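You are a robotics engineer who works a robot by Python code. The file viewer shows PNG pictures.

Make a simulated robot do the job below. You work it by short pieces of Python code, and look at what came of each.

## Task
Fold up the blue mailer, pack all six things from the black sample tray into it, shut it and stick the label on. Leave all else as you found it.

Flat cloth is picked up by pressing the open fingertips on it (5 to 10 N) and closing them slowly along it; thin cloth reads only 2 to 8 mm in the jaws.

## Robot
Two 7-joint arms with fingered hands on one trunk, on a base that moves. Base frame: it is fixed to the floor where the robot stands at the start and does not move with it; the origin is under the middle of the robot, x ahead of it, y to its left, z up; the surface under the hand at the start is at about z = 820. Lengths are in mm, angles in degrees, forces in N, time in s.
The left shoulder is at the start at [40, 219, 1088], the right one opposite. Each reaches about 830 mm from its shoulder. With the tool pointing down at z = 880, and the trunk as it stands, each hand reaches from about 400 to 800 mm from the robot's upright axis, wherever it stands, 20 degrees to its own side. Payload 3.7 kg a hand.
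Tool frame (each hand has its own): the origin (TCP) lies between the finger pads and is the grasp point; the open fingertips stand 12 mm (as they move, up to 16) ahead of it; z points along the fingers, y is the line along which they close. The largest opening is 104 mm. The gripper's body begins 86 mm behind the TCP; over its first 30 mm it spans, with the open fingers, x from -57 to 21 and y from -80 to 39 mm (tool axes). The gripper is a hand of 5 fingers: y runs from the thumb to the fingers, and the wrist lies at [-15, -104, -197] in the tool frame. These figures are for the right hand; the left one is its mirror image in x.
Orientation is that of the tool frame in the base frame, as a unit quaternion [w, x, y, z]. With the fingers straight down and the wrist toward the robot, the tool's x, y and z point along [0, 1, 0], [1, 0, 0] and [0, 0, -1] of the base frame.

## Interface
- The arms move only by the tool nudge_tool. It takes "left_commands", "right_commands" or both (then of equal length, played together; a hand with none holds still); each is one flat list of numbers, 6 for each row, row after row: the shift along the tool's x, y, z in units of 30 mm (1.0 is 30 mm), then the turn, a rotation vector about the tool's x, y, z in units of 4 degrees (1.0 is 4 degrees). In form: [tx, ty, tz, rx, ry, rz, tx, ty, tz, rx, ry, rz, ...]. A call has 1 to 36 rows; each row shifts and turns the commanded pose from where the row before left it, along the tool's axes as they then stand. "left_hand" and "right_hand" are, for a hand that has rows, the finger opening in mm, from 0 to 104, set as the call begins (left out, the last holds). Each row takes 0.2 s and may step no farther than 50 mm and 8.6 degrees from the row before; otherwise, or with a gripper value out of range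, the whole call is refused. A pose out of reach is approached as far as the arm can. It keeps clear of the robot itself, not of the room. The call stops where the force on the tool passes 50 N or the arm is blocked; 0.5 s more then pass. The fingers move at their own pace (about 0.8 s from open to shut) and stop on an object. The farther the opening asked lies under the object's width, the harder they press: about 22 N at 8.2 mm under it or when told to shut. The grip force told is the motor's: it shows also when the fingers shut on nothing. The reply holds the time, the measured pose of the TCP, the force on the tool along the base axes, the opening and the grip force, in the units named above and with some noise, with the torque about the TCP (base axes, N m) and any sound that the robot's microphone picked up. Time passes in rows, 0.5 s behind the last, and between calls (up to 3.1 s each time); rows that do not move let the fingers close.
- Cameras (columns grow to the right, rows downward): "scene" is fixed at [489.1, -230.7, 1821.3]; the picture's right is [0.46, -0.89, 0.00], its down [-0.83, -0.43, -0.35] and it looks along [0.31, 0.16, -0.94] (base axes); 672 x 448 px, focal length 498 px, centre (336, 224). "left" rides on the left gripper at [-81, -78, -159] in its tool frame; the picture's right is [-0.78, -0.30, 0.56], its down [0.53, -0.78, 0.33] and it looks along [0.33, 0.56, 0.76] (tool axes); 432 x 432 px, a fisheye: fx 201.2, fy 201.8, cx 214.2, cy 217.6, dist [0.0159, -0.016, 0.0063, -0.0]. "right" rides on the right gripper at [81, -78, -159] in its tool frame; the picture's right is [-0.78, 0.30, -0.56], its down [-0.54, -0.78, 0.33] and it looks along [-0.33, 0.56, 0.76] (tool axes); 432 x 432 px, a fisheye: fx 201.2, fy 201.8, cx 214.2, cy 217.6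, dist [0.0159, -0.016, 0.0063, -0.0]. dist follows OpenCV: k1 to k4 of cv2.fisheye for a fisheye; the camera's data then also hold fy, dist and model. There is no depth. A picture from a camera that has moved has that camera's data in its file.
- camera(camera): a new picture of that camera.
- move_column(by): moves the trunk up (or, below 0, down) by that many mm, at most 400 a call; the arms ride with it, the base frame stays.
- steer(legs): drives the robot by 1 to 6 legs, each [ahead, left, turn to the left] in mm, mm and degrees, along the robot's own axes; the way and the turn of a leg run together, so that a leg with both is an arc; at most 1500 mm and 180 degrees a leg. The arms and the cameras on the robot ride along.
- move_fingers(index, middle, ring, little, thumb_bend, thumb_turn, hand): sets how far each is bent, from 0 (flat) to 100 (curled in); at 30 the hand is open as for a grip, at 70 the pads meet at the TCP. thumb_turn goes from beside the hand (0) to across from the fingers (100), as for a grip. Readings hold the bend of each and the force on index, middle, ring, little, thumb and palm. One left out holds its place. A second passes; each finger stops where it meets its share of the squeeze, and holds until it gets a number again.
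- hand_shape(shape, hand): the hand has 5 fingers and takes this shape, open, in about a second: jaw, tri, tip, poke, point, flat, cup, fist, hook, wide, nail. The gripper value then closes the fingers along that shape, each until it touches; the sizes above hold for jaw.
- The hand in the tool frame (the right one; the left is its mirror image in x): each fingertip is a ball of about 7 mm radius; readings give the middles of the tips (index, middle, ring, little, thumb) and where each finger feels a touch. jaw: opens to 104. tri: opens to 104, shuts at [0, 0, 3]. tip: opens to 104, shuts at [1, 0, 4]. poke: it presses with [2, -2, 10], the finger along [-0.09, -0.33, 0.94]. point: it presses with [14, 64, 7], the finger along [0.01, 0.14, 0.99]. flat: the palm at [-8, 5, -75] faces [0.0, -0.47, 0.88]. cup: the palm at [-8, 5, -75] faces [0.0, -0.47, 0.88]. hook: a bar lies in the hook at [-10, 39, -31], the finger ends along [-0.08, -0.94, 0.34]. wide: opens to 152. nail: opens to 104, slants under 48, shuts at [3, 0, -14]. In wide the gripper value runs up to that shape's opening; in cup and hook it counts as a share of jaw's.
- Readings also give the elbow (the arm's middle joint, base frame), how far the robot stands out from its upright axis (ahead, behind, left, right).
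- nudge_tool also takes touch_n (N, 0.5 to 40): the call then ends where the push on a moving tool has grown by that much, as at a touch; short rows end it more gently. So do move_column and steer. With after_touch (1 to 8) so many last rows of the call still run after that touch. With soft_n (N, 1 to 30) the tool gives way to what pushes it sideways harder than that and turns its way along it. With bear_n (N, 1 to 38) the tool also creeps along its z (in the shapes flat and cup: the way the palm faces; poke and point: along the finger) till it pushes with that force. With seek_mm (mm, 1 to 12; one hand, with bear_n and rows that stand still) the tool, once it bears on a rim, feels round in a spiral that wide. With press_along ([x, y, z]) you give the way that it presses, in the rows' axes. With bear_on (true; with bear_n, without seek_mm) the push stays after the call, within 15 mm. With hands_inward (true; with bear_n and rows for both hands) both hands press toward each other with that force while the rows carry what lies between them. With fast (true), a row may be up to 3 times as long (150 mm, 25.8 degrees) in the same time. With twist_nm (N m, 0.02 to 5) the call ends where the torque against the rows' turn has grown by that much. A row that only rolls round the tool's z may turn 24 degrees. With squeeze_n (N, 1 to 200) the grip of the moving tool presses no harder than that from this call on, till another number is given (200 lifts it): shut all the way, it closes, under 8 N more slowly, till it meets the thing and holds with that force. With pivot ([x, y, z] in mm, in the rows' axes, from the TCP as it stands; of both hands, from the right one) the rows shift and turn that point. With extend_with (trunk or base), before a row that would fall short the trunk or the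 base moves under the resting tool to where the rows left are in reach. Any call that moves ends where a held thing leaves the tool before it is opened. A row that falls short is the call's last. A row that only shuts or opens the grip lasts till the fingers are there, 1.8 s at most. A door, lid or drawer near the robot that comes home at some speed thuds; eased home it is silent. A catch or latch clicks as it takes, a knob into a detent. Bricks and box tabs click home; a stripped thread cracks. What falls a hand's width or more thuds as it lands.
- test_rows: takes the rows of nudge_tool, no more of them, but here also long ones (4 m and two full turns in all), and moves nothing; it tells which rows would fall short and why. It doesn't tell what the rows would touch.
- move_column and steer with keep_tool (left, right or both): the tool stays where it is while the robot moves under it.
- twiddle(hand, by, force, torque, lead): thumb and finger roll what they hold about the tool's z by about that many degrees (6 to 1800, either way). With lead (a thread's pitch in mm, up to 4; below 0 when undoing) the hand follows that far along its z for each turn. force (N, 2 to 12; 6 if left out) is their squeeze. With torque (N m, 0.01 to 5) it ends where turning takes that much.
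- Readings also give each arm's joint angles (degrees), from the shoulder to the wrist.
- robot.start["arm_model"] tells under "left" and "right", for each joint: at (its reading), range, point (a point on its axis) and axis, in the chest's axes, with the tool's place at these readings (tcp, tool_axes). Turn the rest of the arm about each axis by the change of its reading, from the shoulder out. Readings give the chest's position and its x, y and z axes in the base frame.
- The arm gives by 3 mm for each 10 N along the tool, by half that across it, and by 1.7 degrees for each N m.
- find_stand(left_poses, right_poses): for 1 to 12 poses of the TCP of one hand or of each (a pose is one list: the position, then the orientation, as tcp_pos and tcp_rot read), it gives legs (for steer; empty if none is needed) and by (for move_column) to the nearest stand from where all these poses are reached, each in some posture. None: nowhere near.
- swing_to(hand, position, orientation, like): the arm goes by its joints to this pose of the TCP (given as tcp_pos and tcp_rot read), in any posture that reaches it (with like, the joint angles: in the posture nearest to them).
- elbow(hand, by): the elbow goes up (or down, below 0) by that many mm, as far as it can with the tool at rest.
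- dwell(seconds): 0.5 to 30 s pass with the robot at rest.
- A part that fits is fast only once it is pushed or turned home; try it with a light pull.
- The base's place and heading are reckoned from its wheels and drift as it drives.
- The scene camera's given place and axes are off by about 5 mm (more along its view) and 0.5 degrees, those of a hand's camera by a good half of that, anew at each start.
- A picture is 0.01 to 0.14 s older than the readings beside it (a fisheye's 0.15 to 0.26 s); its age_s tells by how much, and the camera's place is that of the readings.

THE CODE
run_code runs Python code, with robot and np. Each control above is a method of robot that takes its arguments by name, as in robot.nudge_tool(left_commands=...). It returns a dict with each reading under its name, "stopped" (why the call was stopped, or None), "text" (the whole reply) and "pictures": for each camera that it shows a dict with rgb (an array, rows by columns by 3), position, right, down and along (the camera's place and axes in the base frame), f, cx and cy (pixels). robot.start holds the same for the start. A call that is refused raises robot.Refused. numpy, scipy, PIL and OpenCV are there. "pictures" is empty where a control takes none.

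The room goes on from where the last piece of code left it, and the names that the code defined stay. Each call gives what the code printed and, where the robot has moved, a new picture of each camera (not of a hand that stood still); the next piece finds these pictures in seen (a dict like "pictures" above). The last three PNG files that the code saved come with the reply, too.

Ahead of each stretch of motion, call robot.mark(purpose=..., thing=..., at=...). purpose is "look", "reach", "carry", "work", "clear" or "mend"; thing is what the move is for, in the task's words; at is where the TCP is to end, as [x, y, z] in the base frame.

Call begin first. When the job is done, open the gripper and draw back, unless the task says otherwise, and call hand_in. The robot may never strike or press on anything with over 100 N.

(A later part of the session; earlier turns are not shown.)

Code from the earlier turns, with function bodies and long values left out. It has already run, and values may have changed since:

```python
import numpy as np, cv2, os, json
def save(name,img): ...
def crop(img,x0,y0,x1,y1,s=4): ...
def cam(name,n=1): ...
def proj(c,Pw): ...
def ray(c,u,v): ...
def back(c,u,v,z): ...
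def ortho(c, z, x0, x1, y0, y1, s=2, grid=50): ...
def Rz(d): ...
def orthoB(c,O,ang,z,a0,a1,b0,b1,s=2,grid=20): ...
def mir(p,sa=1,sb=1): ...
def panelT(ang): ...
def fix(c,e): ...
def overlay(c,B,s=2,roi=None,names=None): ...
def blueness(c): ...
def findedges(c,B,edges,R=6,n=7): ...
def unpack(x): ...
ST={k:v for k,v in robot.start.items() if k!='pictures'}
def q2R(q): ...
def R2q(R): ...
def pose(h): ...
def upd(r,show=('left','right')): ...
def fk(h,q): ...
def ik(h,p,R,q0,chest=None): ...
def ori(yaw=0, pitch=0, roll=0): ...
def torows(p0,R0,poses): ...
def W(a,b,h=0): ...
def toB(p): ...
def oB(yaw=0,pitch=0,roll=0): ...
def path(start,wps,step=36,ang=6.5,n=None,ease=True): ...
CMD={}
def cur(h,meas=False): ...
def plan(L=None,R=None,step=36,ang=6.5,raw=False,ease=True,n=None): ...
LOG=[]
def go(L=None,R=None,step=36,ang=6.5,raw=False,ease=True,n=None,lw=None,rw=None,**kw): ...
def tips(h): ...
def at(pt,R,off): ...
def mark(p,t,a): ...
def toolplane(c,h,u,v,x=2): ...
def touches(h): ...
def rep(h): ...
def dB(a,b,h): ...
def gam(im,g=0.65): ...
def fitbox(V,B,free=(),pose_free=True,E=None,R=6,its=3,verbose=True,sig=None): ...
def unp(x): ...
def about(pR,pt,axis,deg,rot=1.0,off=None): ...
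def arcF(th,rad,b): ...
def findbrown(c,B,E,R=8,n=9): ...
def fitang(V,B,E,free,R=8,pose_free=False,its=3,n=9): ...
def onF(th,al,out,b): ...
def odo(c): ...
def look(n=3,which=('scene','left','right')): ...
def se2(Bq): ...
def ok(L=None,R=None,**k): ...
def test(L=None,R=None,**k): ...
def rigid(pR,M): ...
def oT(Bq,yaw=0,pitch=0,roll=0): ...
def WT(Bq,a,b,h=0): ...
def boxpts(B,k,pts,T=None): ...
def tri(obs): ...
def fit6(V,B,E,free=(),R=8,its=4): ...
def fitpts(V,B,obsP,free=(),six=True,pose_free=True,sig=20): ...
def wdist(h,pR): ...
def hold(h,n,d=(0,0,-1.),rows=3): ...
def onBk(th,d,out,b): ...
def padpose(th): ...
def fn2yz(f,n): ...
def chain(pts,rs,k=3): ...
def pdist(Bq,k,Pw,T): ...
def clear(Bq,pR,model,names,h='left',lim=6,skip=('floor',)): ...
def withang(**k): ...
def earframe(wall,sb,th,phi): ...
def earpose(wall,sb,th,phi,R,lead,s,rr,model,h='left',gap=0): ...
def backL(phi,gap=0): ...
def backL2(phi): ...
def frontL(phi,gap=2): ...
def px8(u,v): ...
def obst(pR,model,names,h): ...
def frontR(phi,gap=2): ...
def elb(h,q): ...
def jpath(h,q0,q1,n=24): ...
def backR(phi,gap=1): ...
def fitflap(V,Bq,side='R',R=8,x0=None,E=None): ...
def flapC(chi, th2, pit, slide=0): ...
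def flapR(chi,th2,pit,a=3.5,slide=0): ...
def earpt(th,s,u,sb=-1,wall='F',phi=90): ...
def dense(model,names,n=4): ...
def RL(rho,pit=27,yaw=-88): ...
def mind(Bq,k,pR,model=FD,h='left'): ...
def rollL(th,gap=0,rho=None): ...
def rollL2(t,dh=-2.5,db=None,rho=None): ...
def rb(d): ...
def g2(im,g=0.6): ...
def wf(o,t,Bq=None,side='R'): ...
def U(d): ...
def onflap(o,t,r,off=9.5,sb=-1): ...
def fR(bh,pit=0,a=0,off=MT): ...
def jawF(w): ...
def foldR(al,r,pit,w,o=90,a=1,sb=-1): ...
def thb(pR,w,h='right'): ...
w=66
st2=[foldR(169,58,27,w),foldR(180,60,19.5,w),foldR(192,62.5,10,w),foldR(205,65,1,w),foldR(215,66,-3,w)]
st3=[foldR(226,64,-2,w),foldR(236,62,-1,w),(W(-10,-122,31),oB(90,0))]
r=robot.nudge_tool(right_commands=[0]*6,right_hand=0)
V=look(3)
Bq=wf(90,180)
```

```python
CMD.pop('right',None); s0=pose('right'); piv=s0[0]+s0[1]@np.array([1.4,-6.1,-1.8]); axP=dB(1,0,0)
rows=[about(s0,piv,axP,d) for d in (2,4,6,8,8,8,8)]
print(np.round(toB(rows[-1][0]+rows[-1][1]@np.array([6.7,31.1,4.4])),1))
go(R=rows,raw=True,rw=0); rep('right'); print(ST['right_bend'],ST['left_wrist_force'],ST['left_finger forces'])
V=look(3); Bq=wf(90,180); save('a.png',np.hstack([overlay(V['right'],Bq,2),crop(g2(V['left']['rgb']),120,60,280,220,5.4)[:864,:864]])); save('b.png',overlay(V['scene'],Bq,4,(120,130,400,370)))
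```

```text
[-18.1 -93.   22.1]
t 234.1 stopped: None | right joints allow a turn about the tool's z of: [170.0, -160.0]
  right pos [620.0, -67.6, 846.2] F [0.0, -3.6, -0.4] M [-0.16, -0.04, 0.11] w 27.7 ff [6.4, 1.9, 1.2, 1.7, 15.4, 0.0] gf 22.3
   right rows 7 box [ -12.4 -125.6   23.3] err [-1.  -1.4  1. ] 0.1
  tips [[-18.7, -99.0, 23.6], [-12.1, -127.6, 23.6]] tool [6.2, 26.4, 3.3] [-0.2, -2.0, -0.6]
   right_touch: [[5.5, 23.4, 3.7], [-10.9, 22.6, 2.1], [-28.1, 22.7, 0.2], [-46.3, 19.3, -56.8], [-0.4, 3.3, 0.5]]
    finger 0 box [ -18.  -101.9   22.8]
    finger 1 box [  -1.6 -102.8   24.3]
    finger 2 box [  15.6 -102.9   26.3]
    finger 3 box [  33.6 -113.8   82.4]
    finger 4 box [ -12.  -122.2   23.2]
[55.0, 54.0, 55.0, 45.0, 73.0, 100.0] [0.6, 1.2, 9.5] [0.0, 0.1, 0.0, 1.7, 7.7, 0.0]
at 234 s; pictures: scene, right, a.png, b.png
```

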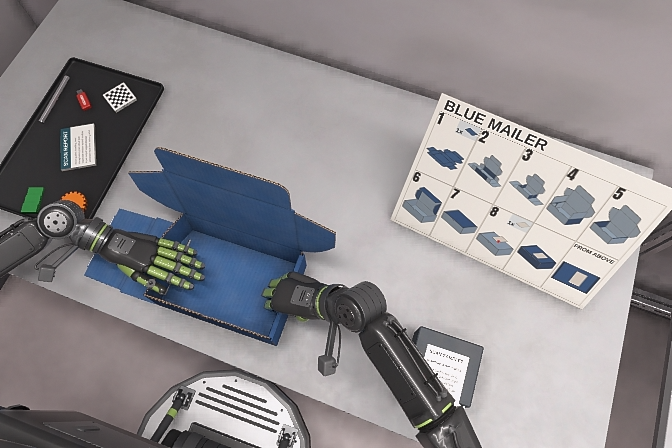

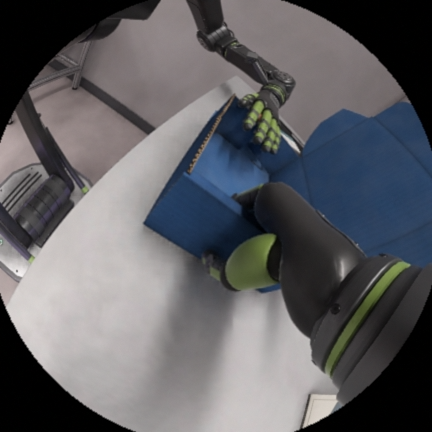

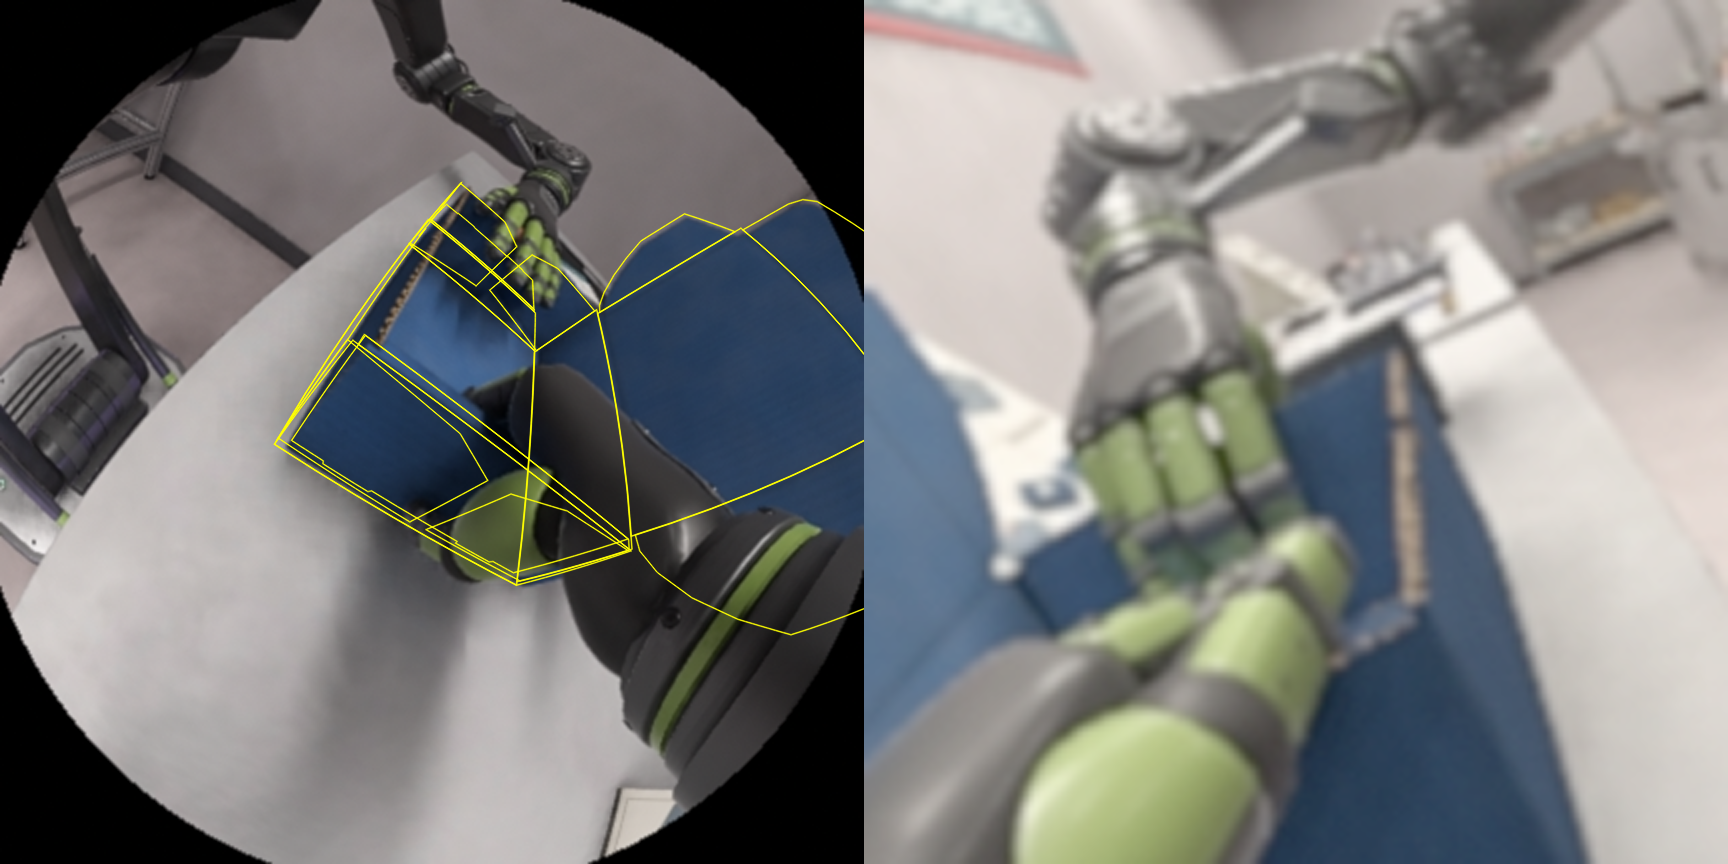

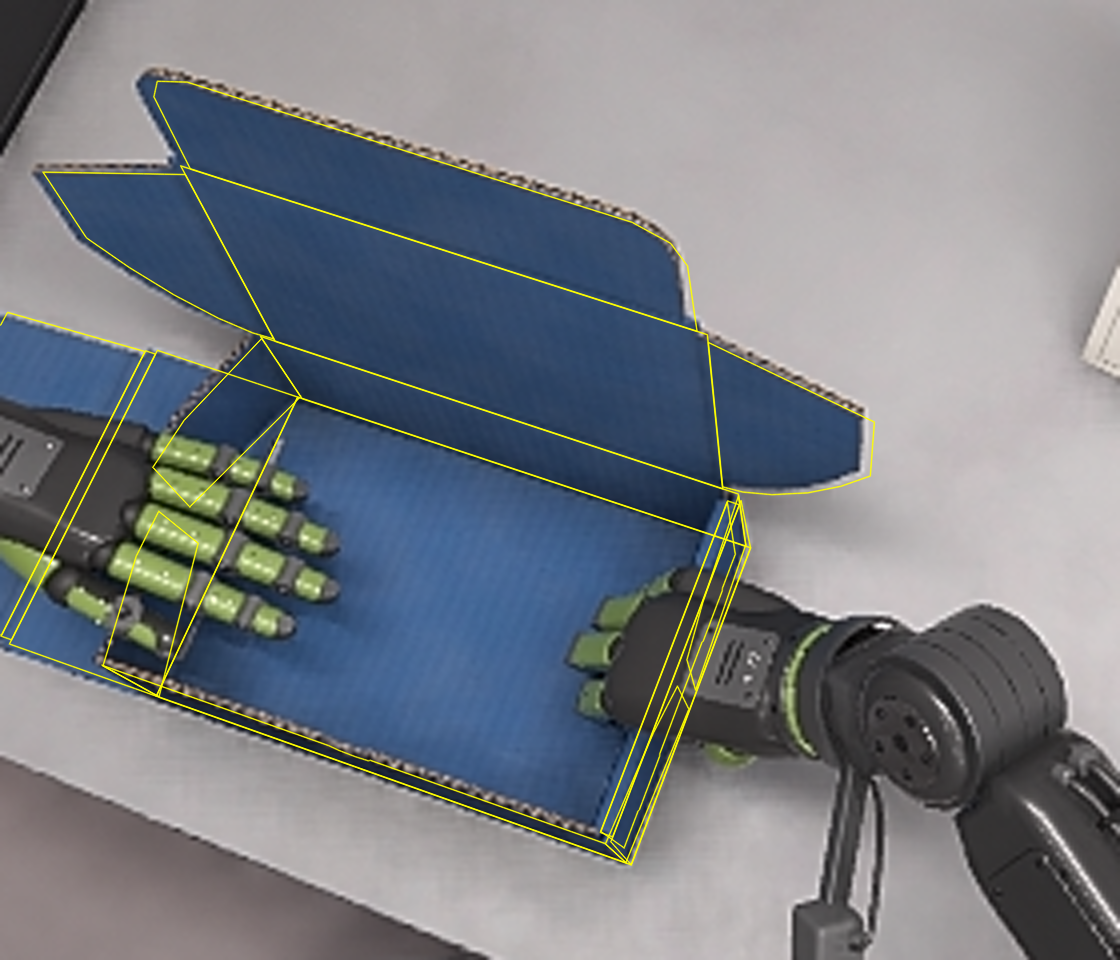

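```python
hold('left',18)
p,R=cur('right'); rows=[(p+dB(0,-d,0),R) for d in (2,4,6,8,9,9,9,9)]
go(R=rows,raw=True,rw=0); rep('right'); print(ST['right_bend'],ST['left_wrist_force'],ST['left_finger forces'])
V=look(3); Bq=wf(90,180); save('a.png',np.hstack([overlay(V['right'],Bq,2),crop(g2(V['left']['rgb']),120,60,280,220,5.4)[:864,:864]])); save('b.png',overlay(V['scene'],Bq,4,(120,130,400,370)))
```

```text
t 235.3 stopped: None | left joints allow a turn about the tool's z of: [150.0, -180.0]
  left pos [552.3, 184.2, 831.1] F [-0.9, 1.4, 16.4] M [-0.08, 0.01, 0.09] w 0.1 ff [0.1, 0.0, 0.0, 3.2, 13.2, 0.4] gf 0.1
   left_touch: [-, -, -, [52.0, 19.1, -76.3], [-30.7, 30.8, -55.4]]
    finger 3 box [ 24.7 154.   72.4]
    finger 4 box [-58.2 131.2  76.5]
t 237.4 stopped: None | right joints allow a turn about the tool's z of: [170.0, -160.0]
  right pos [618.5, -72.4, 846.9] F [-2.9, 3.9, -0.4] M [-0.32, -0.16, 0.31] w 20.8 ff [8.4, 3.3, 1.5, 5.0, 13.8, 0.0] gf 22.0
   right rows 8 box [ -14.6 -130.1   24. ] err [-3.8  2.7  1.7] 0.5
  tips [[-20.4, -104.4, 22.7], [-16.2, -130.9, 22.0]] tool [5.5, 25.4, 4.7] [1.7, -1.1, 1.8]
   right_touch: [[5.8, 21.2, 4.5], [-10.7, 21.4, 3.7], [-27.1, 21.5, -1.0], [-45.7, 20.2, -55.2], [1.1, 4.8, 1.0]]
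    finger 0 box [ -20.7 -108.5   22.3]
    finger 1 box [  -4.2 -108.2   23.2]
    finger 2 box [  12.2 -108.5   28. ]
    finger 3 box [  30.7 -116.8   81.6]
    finger 4 box [ -15.7 -125.2   23.6]
[55.0, 55.0, 56.0, 45.0, 77.0, 100.0] [1.5, 1.4, 17.3] [0.1, 0.0, 0.0, 1.1, 16.7, 0.4]
at 238 s; pictures: scene, right, a.png, b.png
```

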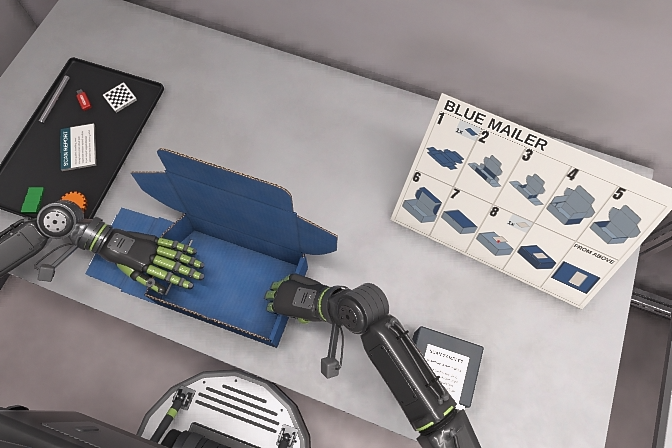

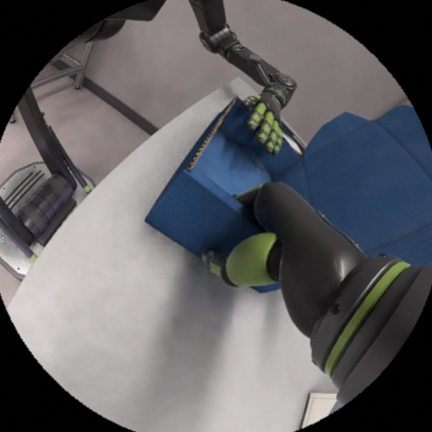

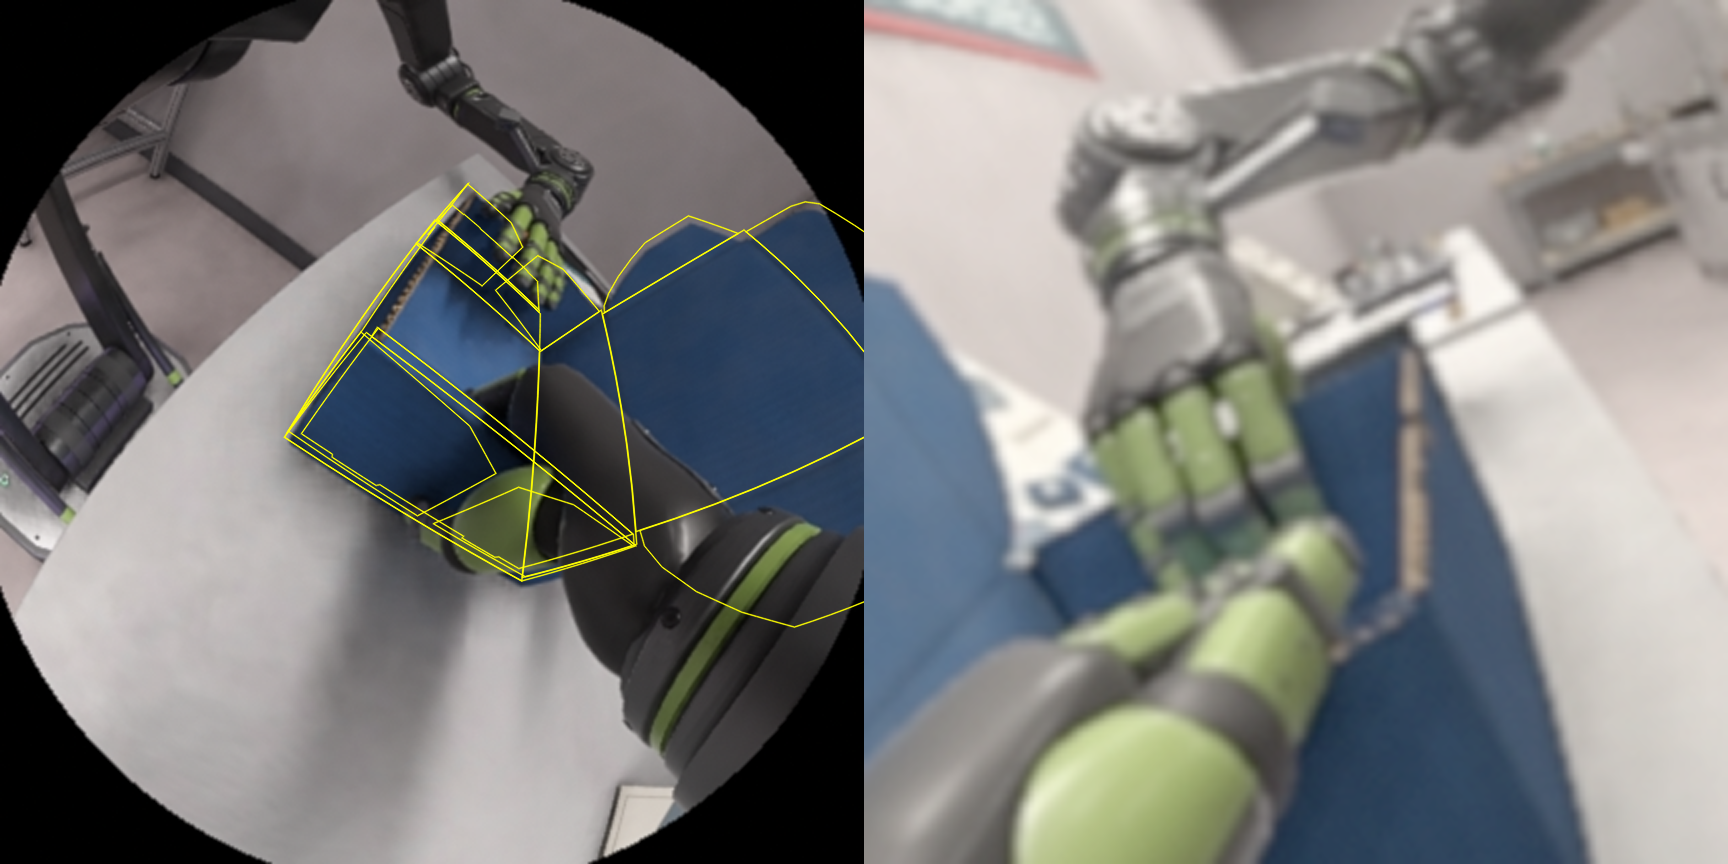

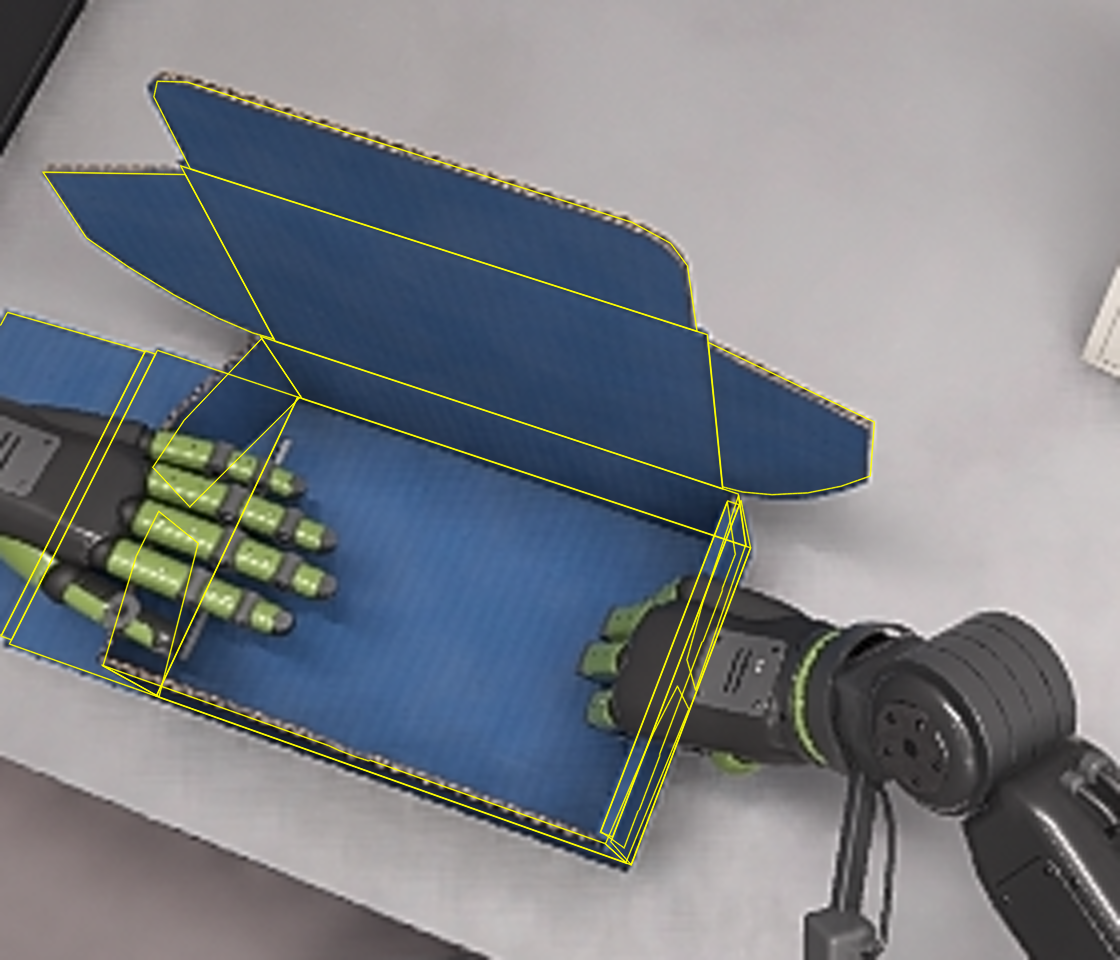

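```python
r=robot.move_fingers(hand='right',index=72,middle=72,ring=72,little=22); upd(r,('right','left')); LOG.append(r); rep('right'); print(ST['right_bend'])
V=look(3); Bq=wf(90,180); save('a.png',np.hstack([overlay(V['right'],Bq,2),crop(g2(V['left']['rgb']),120,60,280,220,5.4)[:864,:864]])); save('b.png',overlay(V['scene'],Bq,4,(120,130,400,370)))
```

```text
t 238.5 stopped: None | 
  right pos [618.8, -74.7, 847.6] F [-2.1, 2.6, -0.6] M [0.06, -0.03, 0.18] w 13.7 ff [4.9, 5.3, 4.7, 0.0, 12.3, 0.0] gf 13.7
  left pos [551.8, 184.2, 830.0] F [0.5, 0.4, 18.1] M [-0.12, 0.18, 0.05] w 0.1 ff [0.0, 0.0, 0.0, 1.0, 16.6, 0.5] gf 0.1
  tips [[-26.0, -104.8, 21.9], [-15.8, -131.6, 23.9]] tool [11.1, 27.0, 6.7] [1.2, 0.7, 0.9]
   right_touch: [[11.2, 21.7, 6.8], [-13.1, 21.3, 6.8], [-29.0, 21.0, 2.3], -, [-0.3, 5.7, 1.8]]
    finger 0 box [ -26. -110.   21.]
    finger 1 box [  -1.7 -110.2   21.1]
    finger 2 box [  14.2 -111.    25.6]
    finger 4 box [ -14.4 -126.5   23.7]
[52.0, 53.0, 55.0, 30.0, 76.0, 100.0]
at 239 s; pictures: scene, right, a.png, b.png
```

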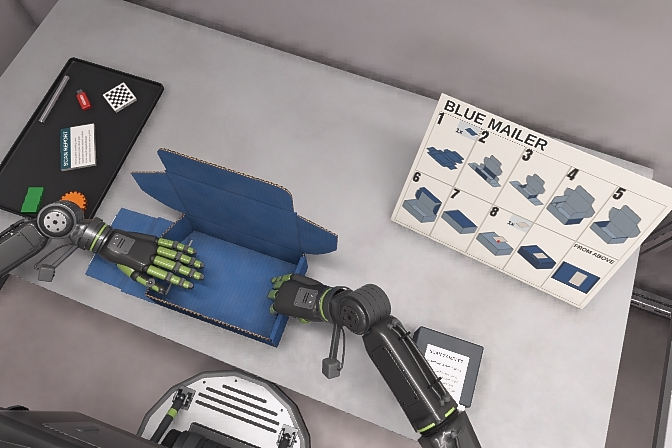

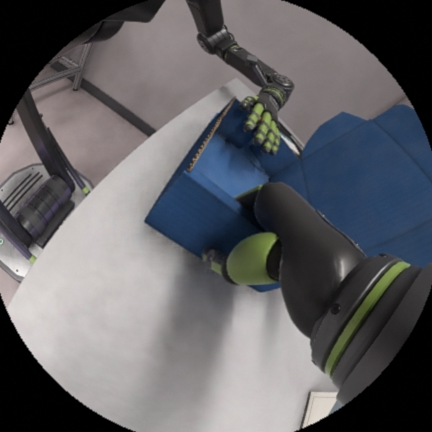

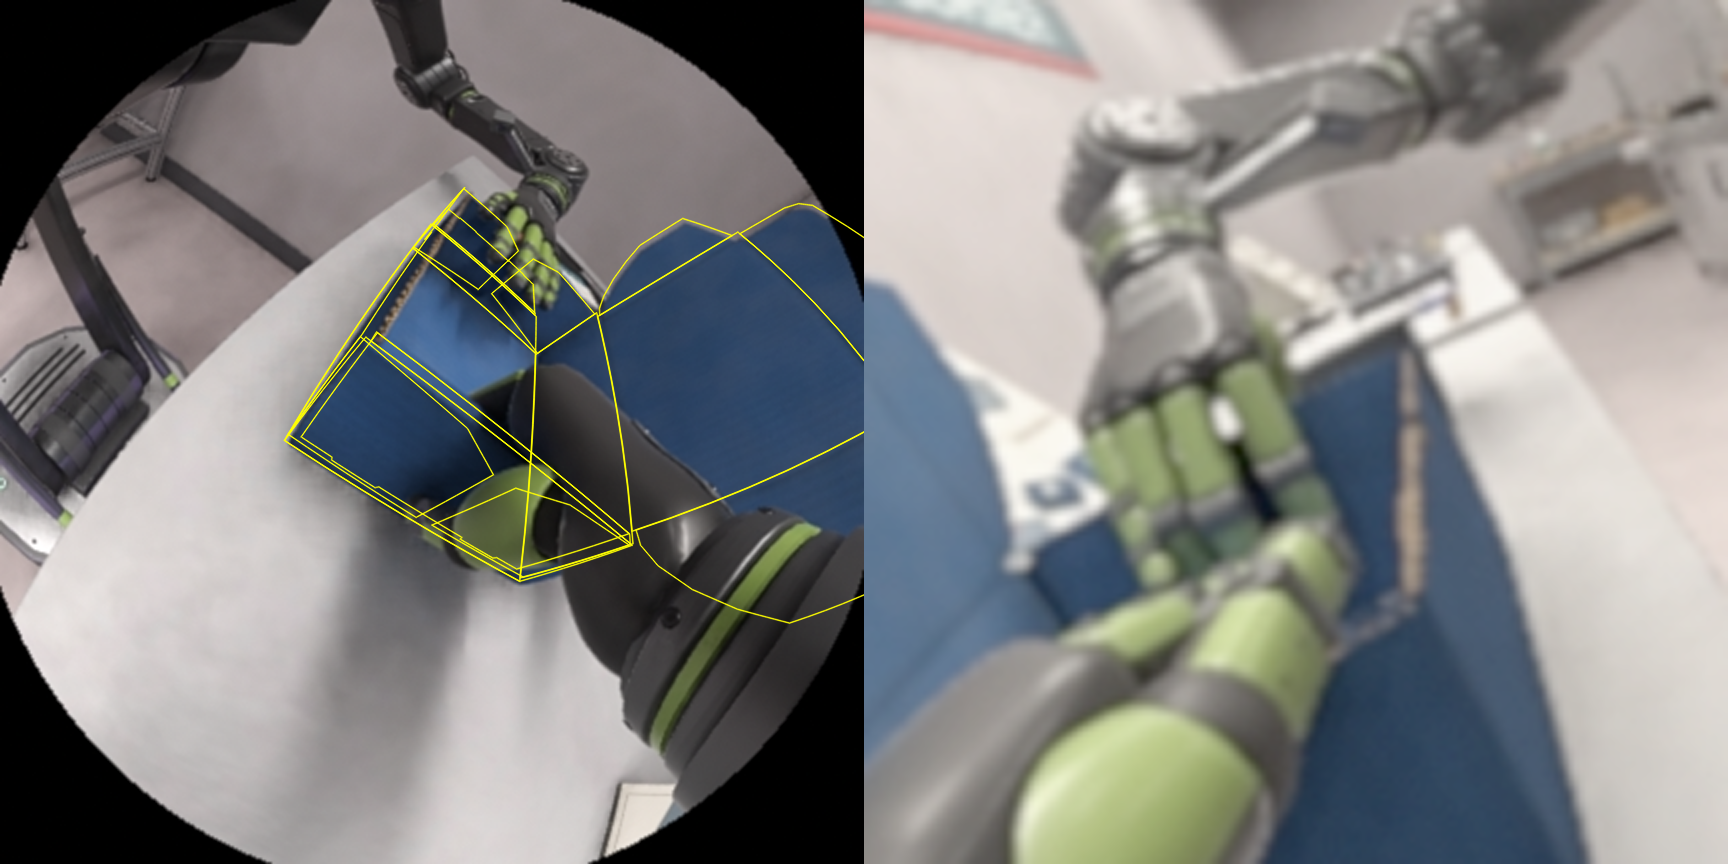

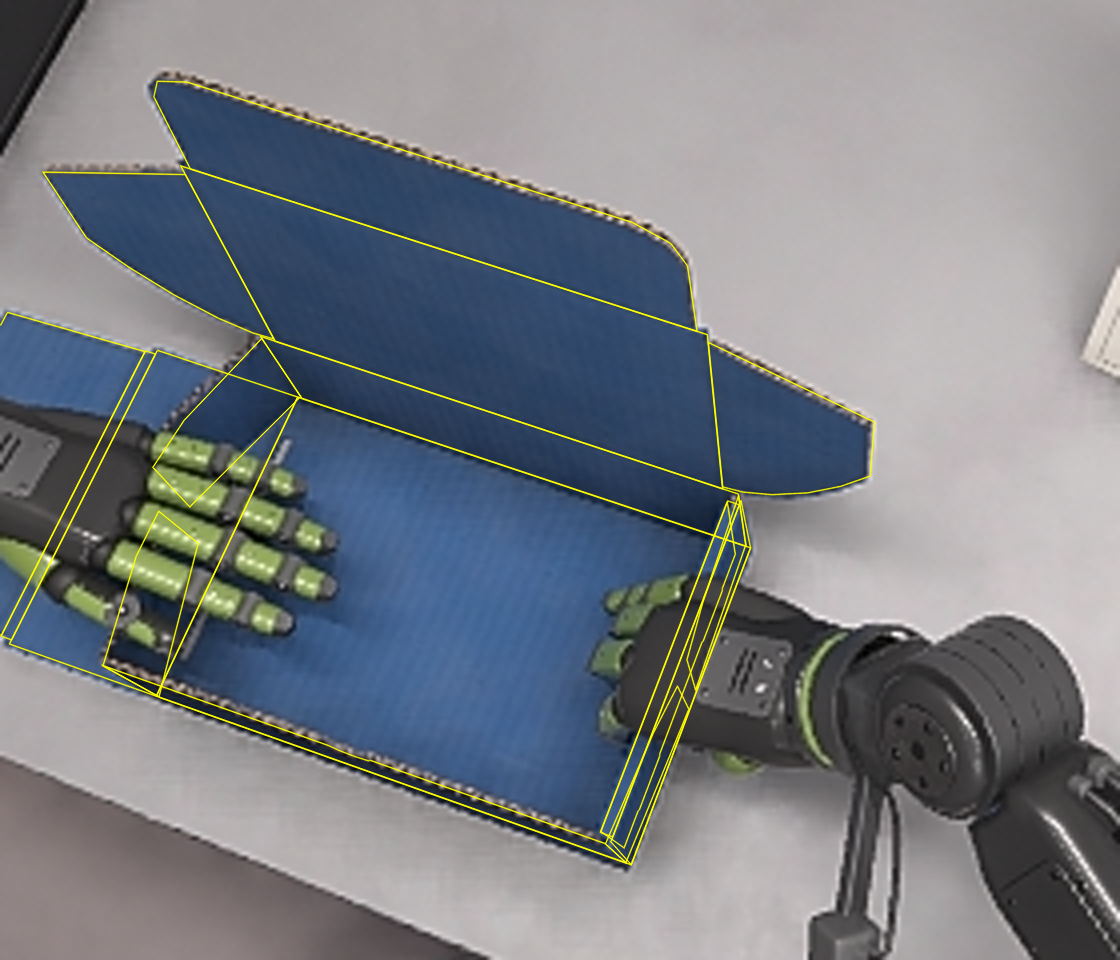

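```python
for r in LOG[-7:]: print([l for l in r['text'].split('\n') if not l.startswith(('left_','right_','chest','stands','trunk','robot x','left j','right j'))], [k for k in r if 'sound' in k or 'hear' in k])
V=look(10)
a1=g2(crop(V['left']['rgb'],185,115,255,195,11),0.55); a2=g2(crop(V['scene']['rgb'],250,285,320,365,11),0.6)
save('a.png',np.hstack([a1,a2]))
save('b.png',np.hstack([overlay(V['left'],wf(90,180),11,(185,115,255,195)),overlay(V['scene'],wf(90,180),11,(250,285,320,365))]))
save('c.png',np.hstack([g2(crop(V['right']['rgb'],135,145,275,285,6),0.55),g2(crop(V['scene']['rgb'],270,235,340,305,12),0.6)]))
```

```text
['clock: 227.9'] []
['clock: 229.2'] []
['clock: 232.2'] []
['clock: 234.1'] []
['clock: 235.3'] []
['clock: 237.4'] []
['clock: 238.5'] []
at 239 s; pictures: a.png, b.png, c.png
```

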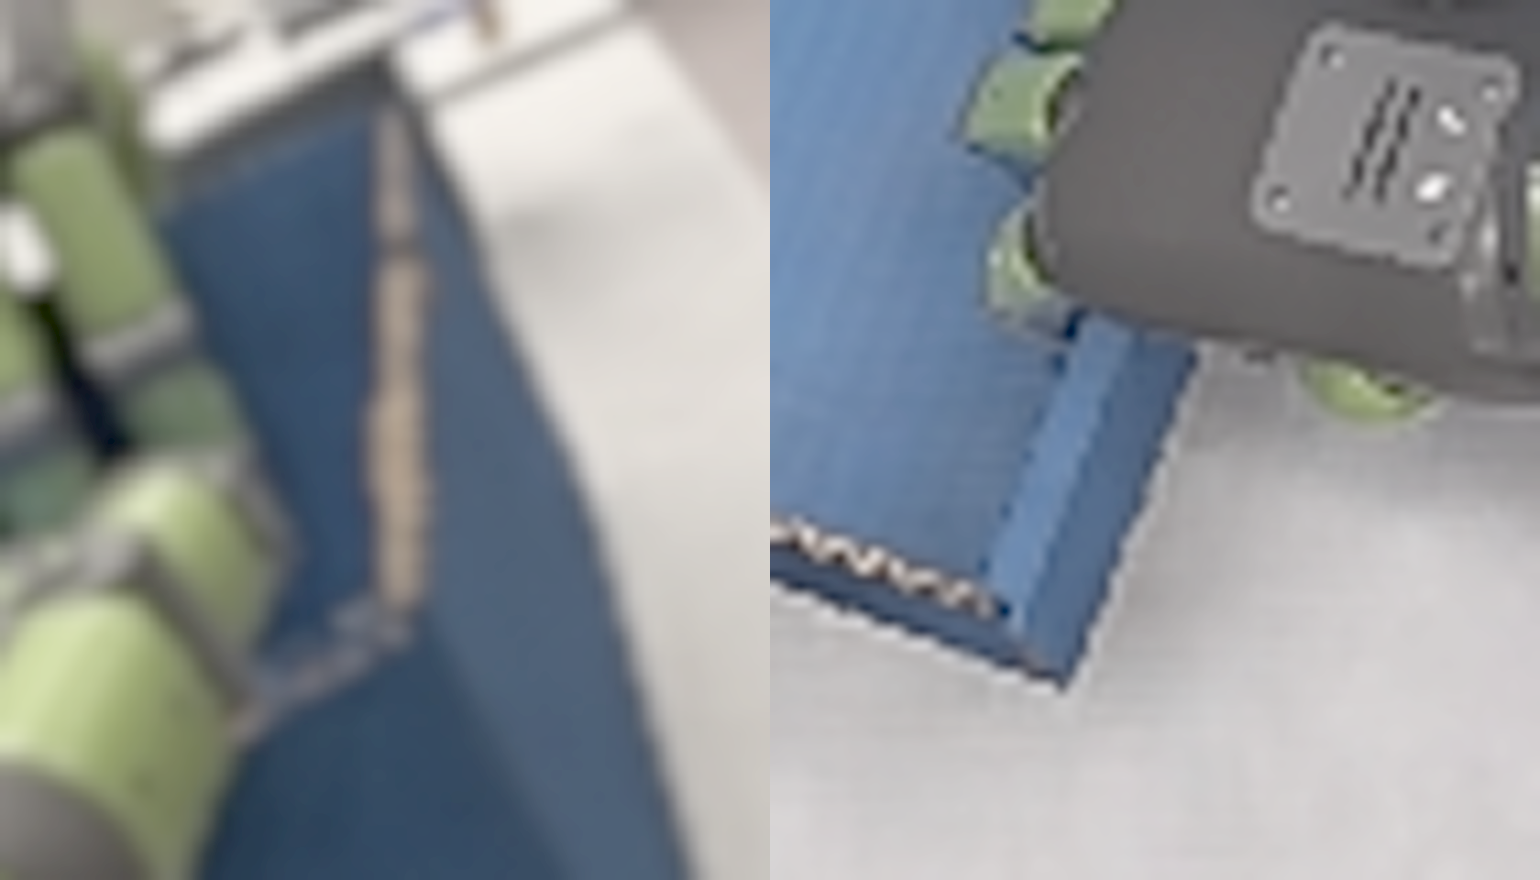

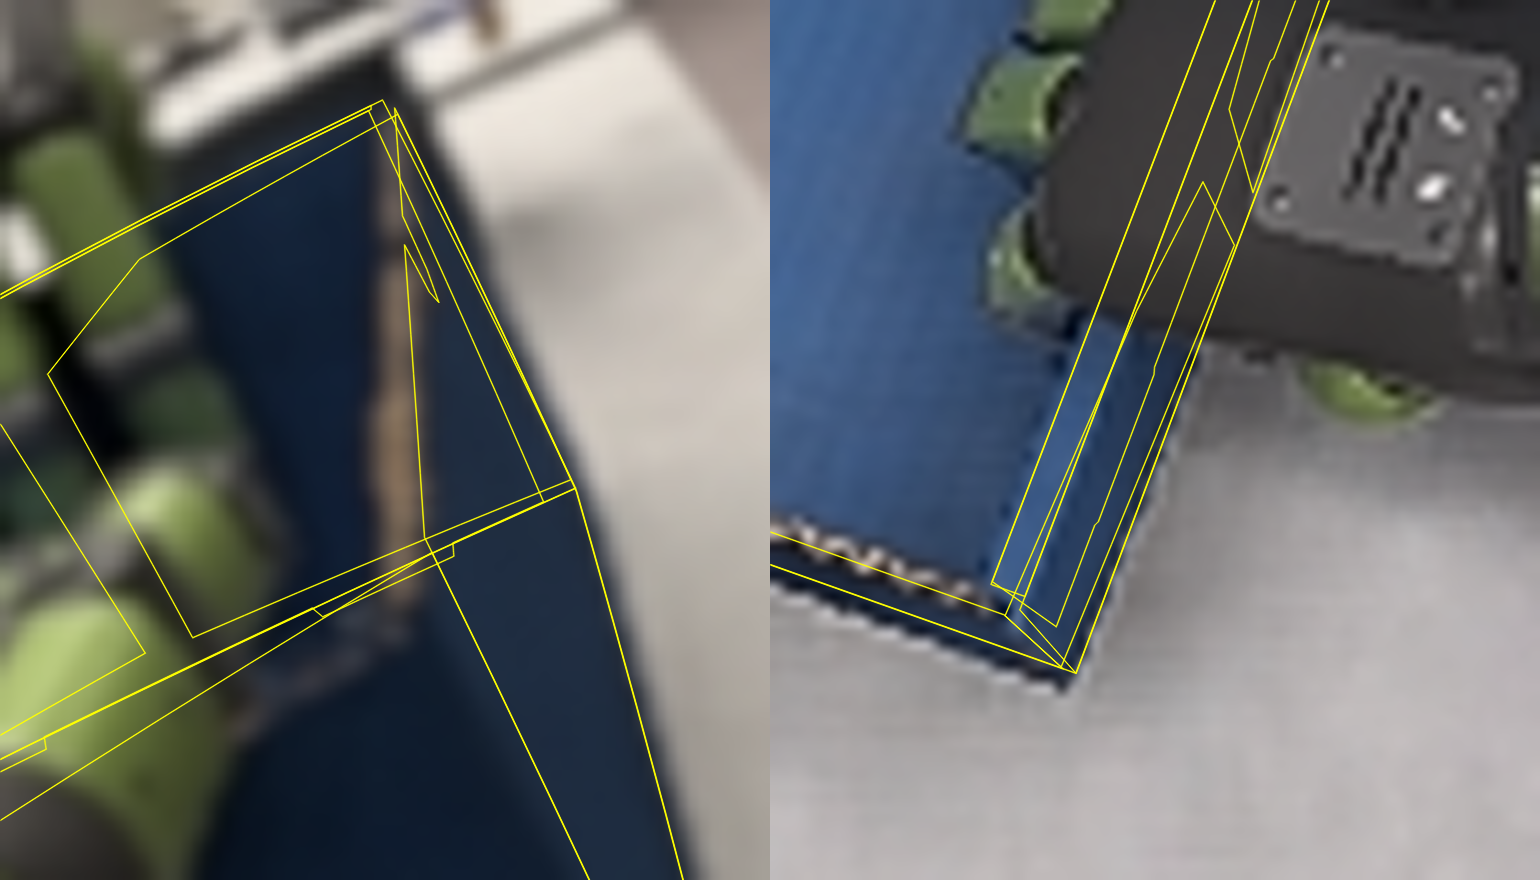

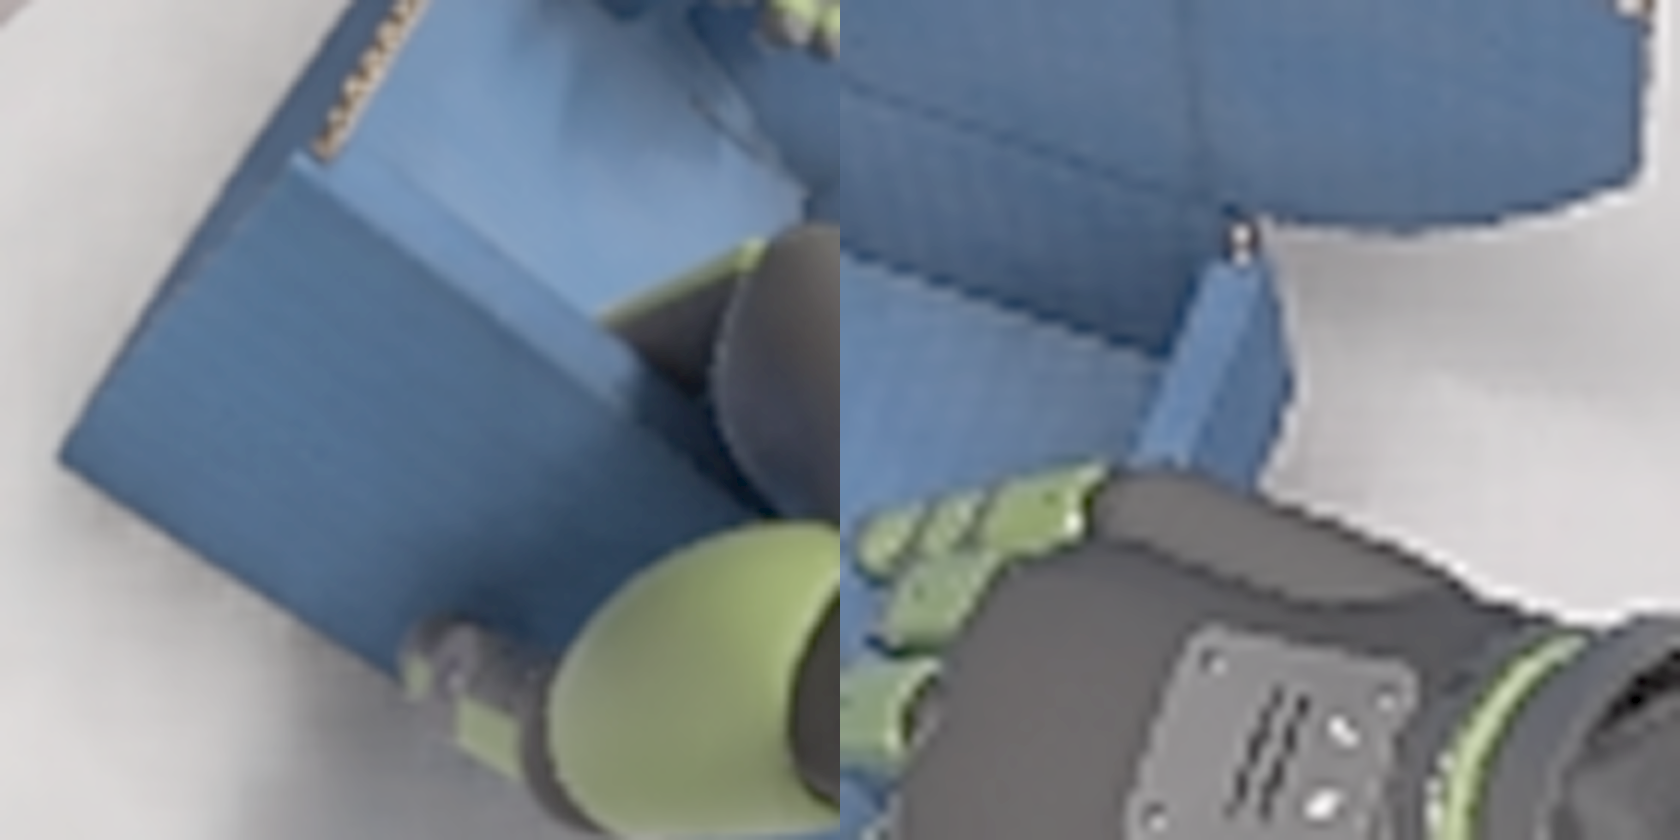

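```python
hold('left',28)
r=robot.move_fingers(hand='right',thumb_bend=92); upd(r,('right',)); LOG.append(r); rep('right'); print(ST['right_bend'])
p,R=cur('right'); rows=[(p+dB(0,-d,0),R) for d in (2,4,6,8,10,10,10)]
go(R=rows,raw=True); rep('right'); print(ST['right_bend'],ST['left_wrist_force'],ST['left_finger forces'])
def gap(h):
    t=np.array([toB(x) for x in tips(h)]); return np.round(np.abs(t[:3,1]-t[4,1])-11,1)
print(gap('right'))
V=look(3); Bq=wf(90,180); save('b.png',overlay(V['scene'],Bq,4,(120,130,400,370)))
```

```text
t 239.6 stopped: None | left joints allow a turn about the tool's z of: [150.0, -180.0]
  left pos [552.2, 185.3, 827.9] F [-1.5, 0.7, 26.6] M [-0.05, 0.17, 0.06] w 0.1 ff [0.0, 0.1, 0.0, 2.4, 23.7, 1.5] gf 0.0
   left_touch: [-, -, -, [53.4, 18.3, -77.4], [-30.2, 32.0, -56.7]]
    finger 3 box [ 26.4 156.9  69.2]
    finger 4 box [-57.  132.2  74.9]
t 240.9 stopped: None | 
  right pos [618.8, -74.6, 847.8] F [-0.8, 2.7, 0.1] M [0.07, -0.03, 0.17] w 13.1 ff [5.3, 5.2, 4.6, 0.0, 11.8, 0.0] gf 14.0
  tips [[-26.2, -105.7, 21.5], [-16.0, -130.9, 25.3]] tool [11.3, 25.9, 7.2] [1.4, 1.5, -0.2]
   right_touch: [[11.0, 21.4, 6.5], [-13.5, 21.2, 8.2], [-29.6, 21.5, 0.9], -, [1.1, 6.5, 0.8]]
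    finger 0 box [ -25.8 -110.3   21.5]
    finger 1 box [  -1.3 -110.    20. ]
    finger 2 box [  14.8 -110.6   27.3]
    finger 4 box [ -15.8 -125.8   25. ]
[53.0, 54.0, 55.0, 28.0, 76.0, 100.0]
t 242.8 stopped: None | right joints allow a turn about the tool's z of: [170.0, -160.0]
  right pos [619.5, -80.7, 847.5] F [-3.7, 10.3, -0.9] M [-0.3, -0.1, 0.12] w 11.4 ff [10.8, 5.6, 4.7, 0.0, 10.3, 0.1] gf 15.6
   right rows 7 box [ -14.8 -138.4   24.6] err [-4.3  4.3  2.3] 0.4
  tips [[-26.6, -110.9, 21.1], [-16.1, -134.8, 27.9]] tool [11.5, 26.9, 7.1] [1.2, 4.0, -2.8]
   right_touch: [[11.1, 25.9, -54.4], [-12.8, 21.6, 6.8], [-28.9, 21.3, 1.2], -, [2.1, 8.8, -2.4]]
    finger 0 box [ -26.5 -120.1   81.9]
    finger 1 box [  -2.2 -116.    20.8]
    finger 2 box [  13.8 -116.9   26.4]
    finger 4 box [ -17.  -130.    28.1]
[52.0, 53.0, 55.0, 27.0, 78.0, 100.0] [-0.6, -1.7, 28.7] [0.0, 0.0, 0.0, 0.2, 28.2, 0.3]
[12.9 11.4 11.9]
at 243 s; pictures: scene, right, b.png
```

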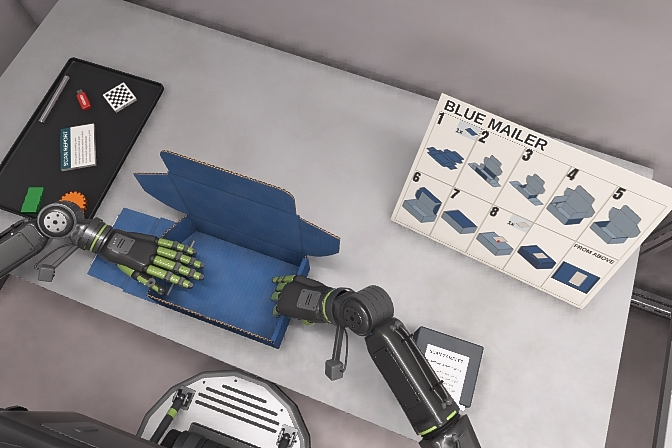

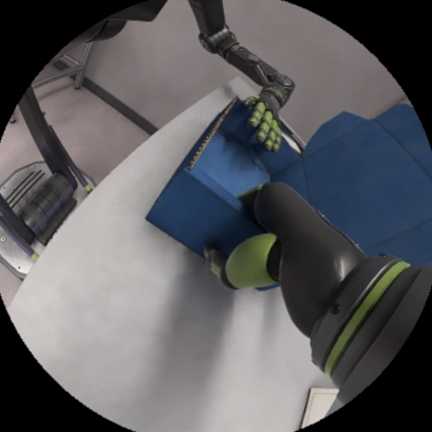

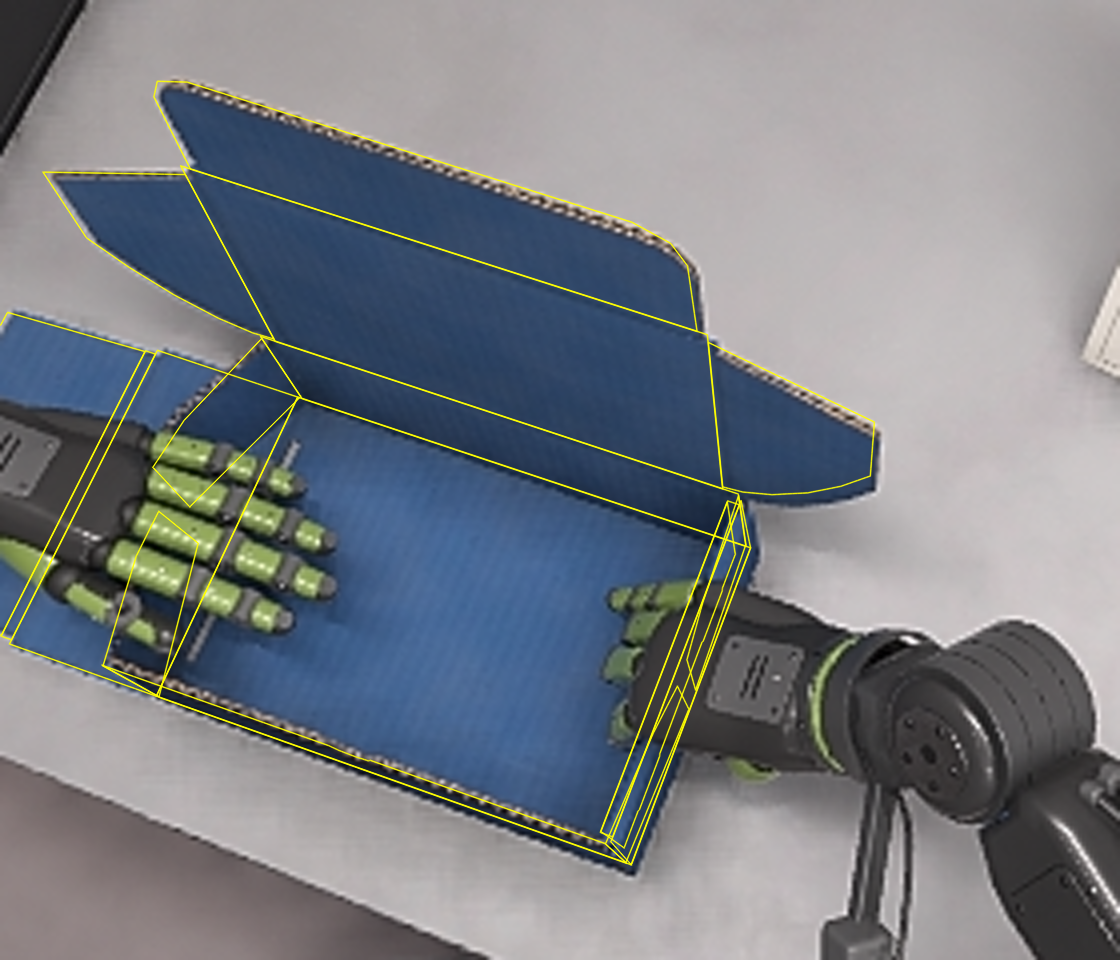

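```python
mark('mend','right inner wall of the blue mailer',W(-12,-126,21))
go(R=[(W(-12,-126,21),oB(90,-9))],n=4,rw=40); rep('right')
r=robot.nudge_tool(right_commands=[0]*6,right_hand=0); upd(r,('right',)); LOG.append(r); rep('right'); print(gap('right'),ST['right_bend'])
```

```text
t 244.5 stopped: None | right joints allow a turn about the tool's z of: [160.0, -170.0]
  right pos [619.1, -68.1, 848.3] F [0.1, 0.1, 0.4] M [0.01, 0.02, -0.04] w 41.9 ff [0.0, 0.0, 0.0, 0.1, 0.1, 0.0] gf 0.0
   right rows 4 box [ -13.3 -125.9   25.4] err [-1.3 -0.1  4.4] 0.3
  tips [[-18.7, -99.2, 17.4], [-12.8, -154.3, 27.7]] tool [5.5, 27.6, 3.8] [-0.6, -28.4, 2.0]
t 246.8 stopped: None | right joints allow a turn about the tool's z of: [160.0, -170.0]
  right pos [618.1, -69.0, 847.0] F [0.3, -3.7, -0.8] M [0.03, -0.02, 0.01] w 10.6 ff [9.9, 3.1, 1.5, 0.1, 17.9, 0.1] gf 22.2
  tips [[-20.4, -114.7, 19.4], [-14.5, -133.8, 23.1]] tool [6.0, 12.5, 2.8] [0.0, -6.9, 2.0]
   right_touch: [[6.4, 8.4, 4.1], [-9.5, 8.0, 3.0], [-27.7, 7.2, -0.1], -, [0.8, -1.5, 1.6]]
    finger 0 box [ -20.8 -118.9   18.8]
    finger 1 box [  -4.9 -119.2   19.9]
    finger 2 box [  13.3 -119.7   23.1]
    finger 4 box [ -15.3 -128.4   22.7]
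[8.1 9.1 8.2] [67.0, 67.0, 67.0, 67.0, 68.0, 100.0]
at 247 s; pictures: scene, right, left
```

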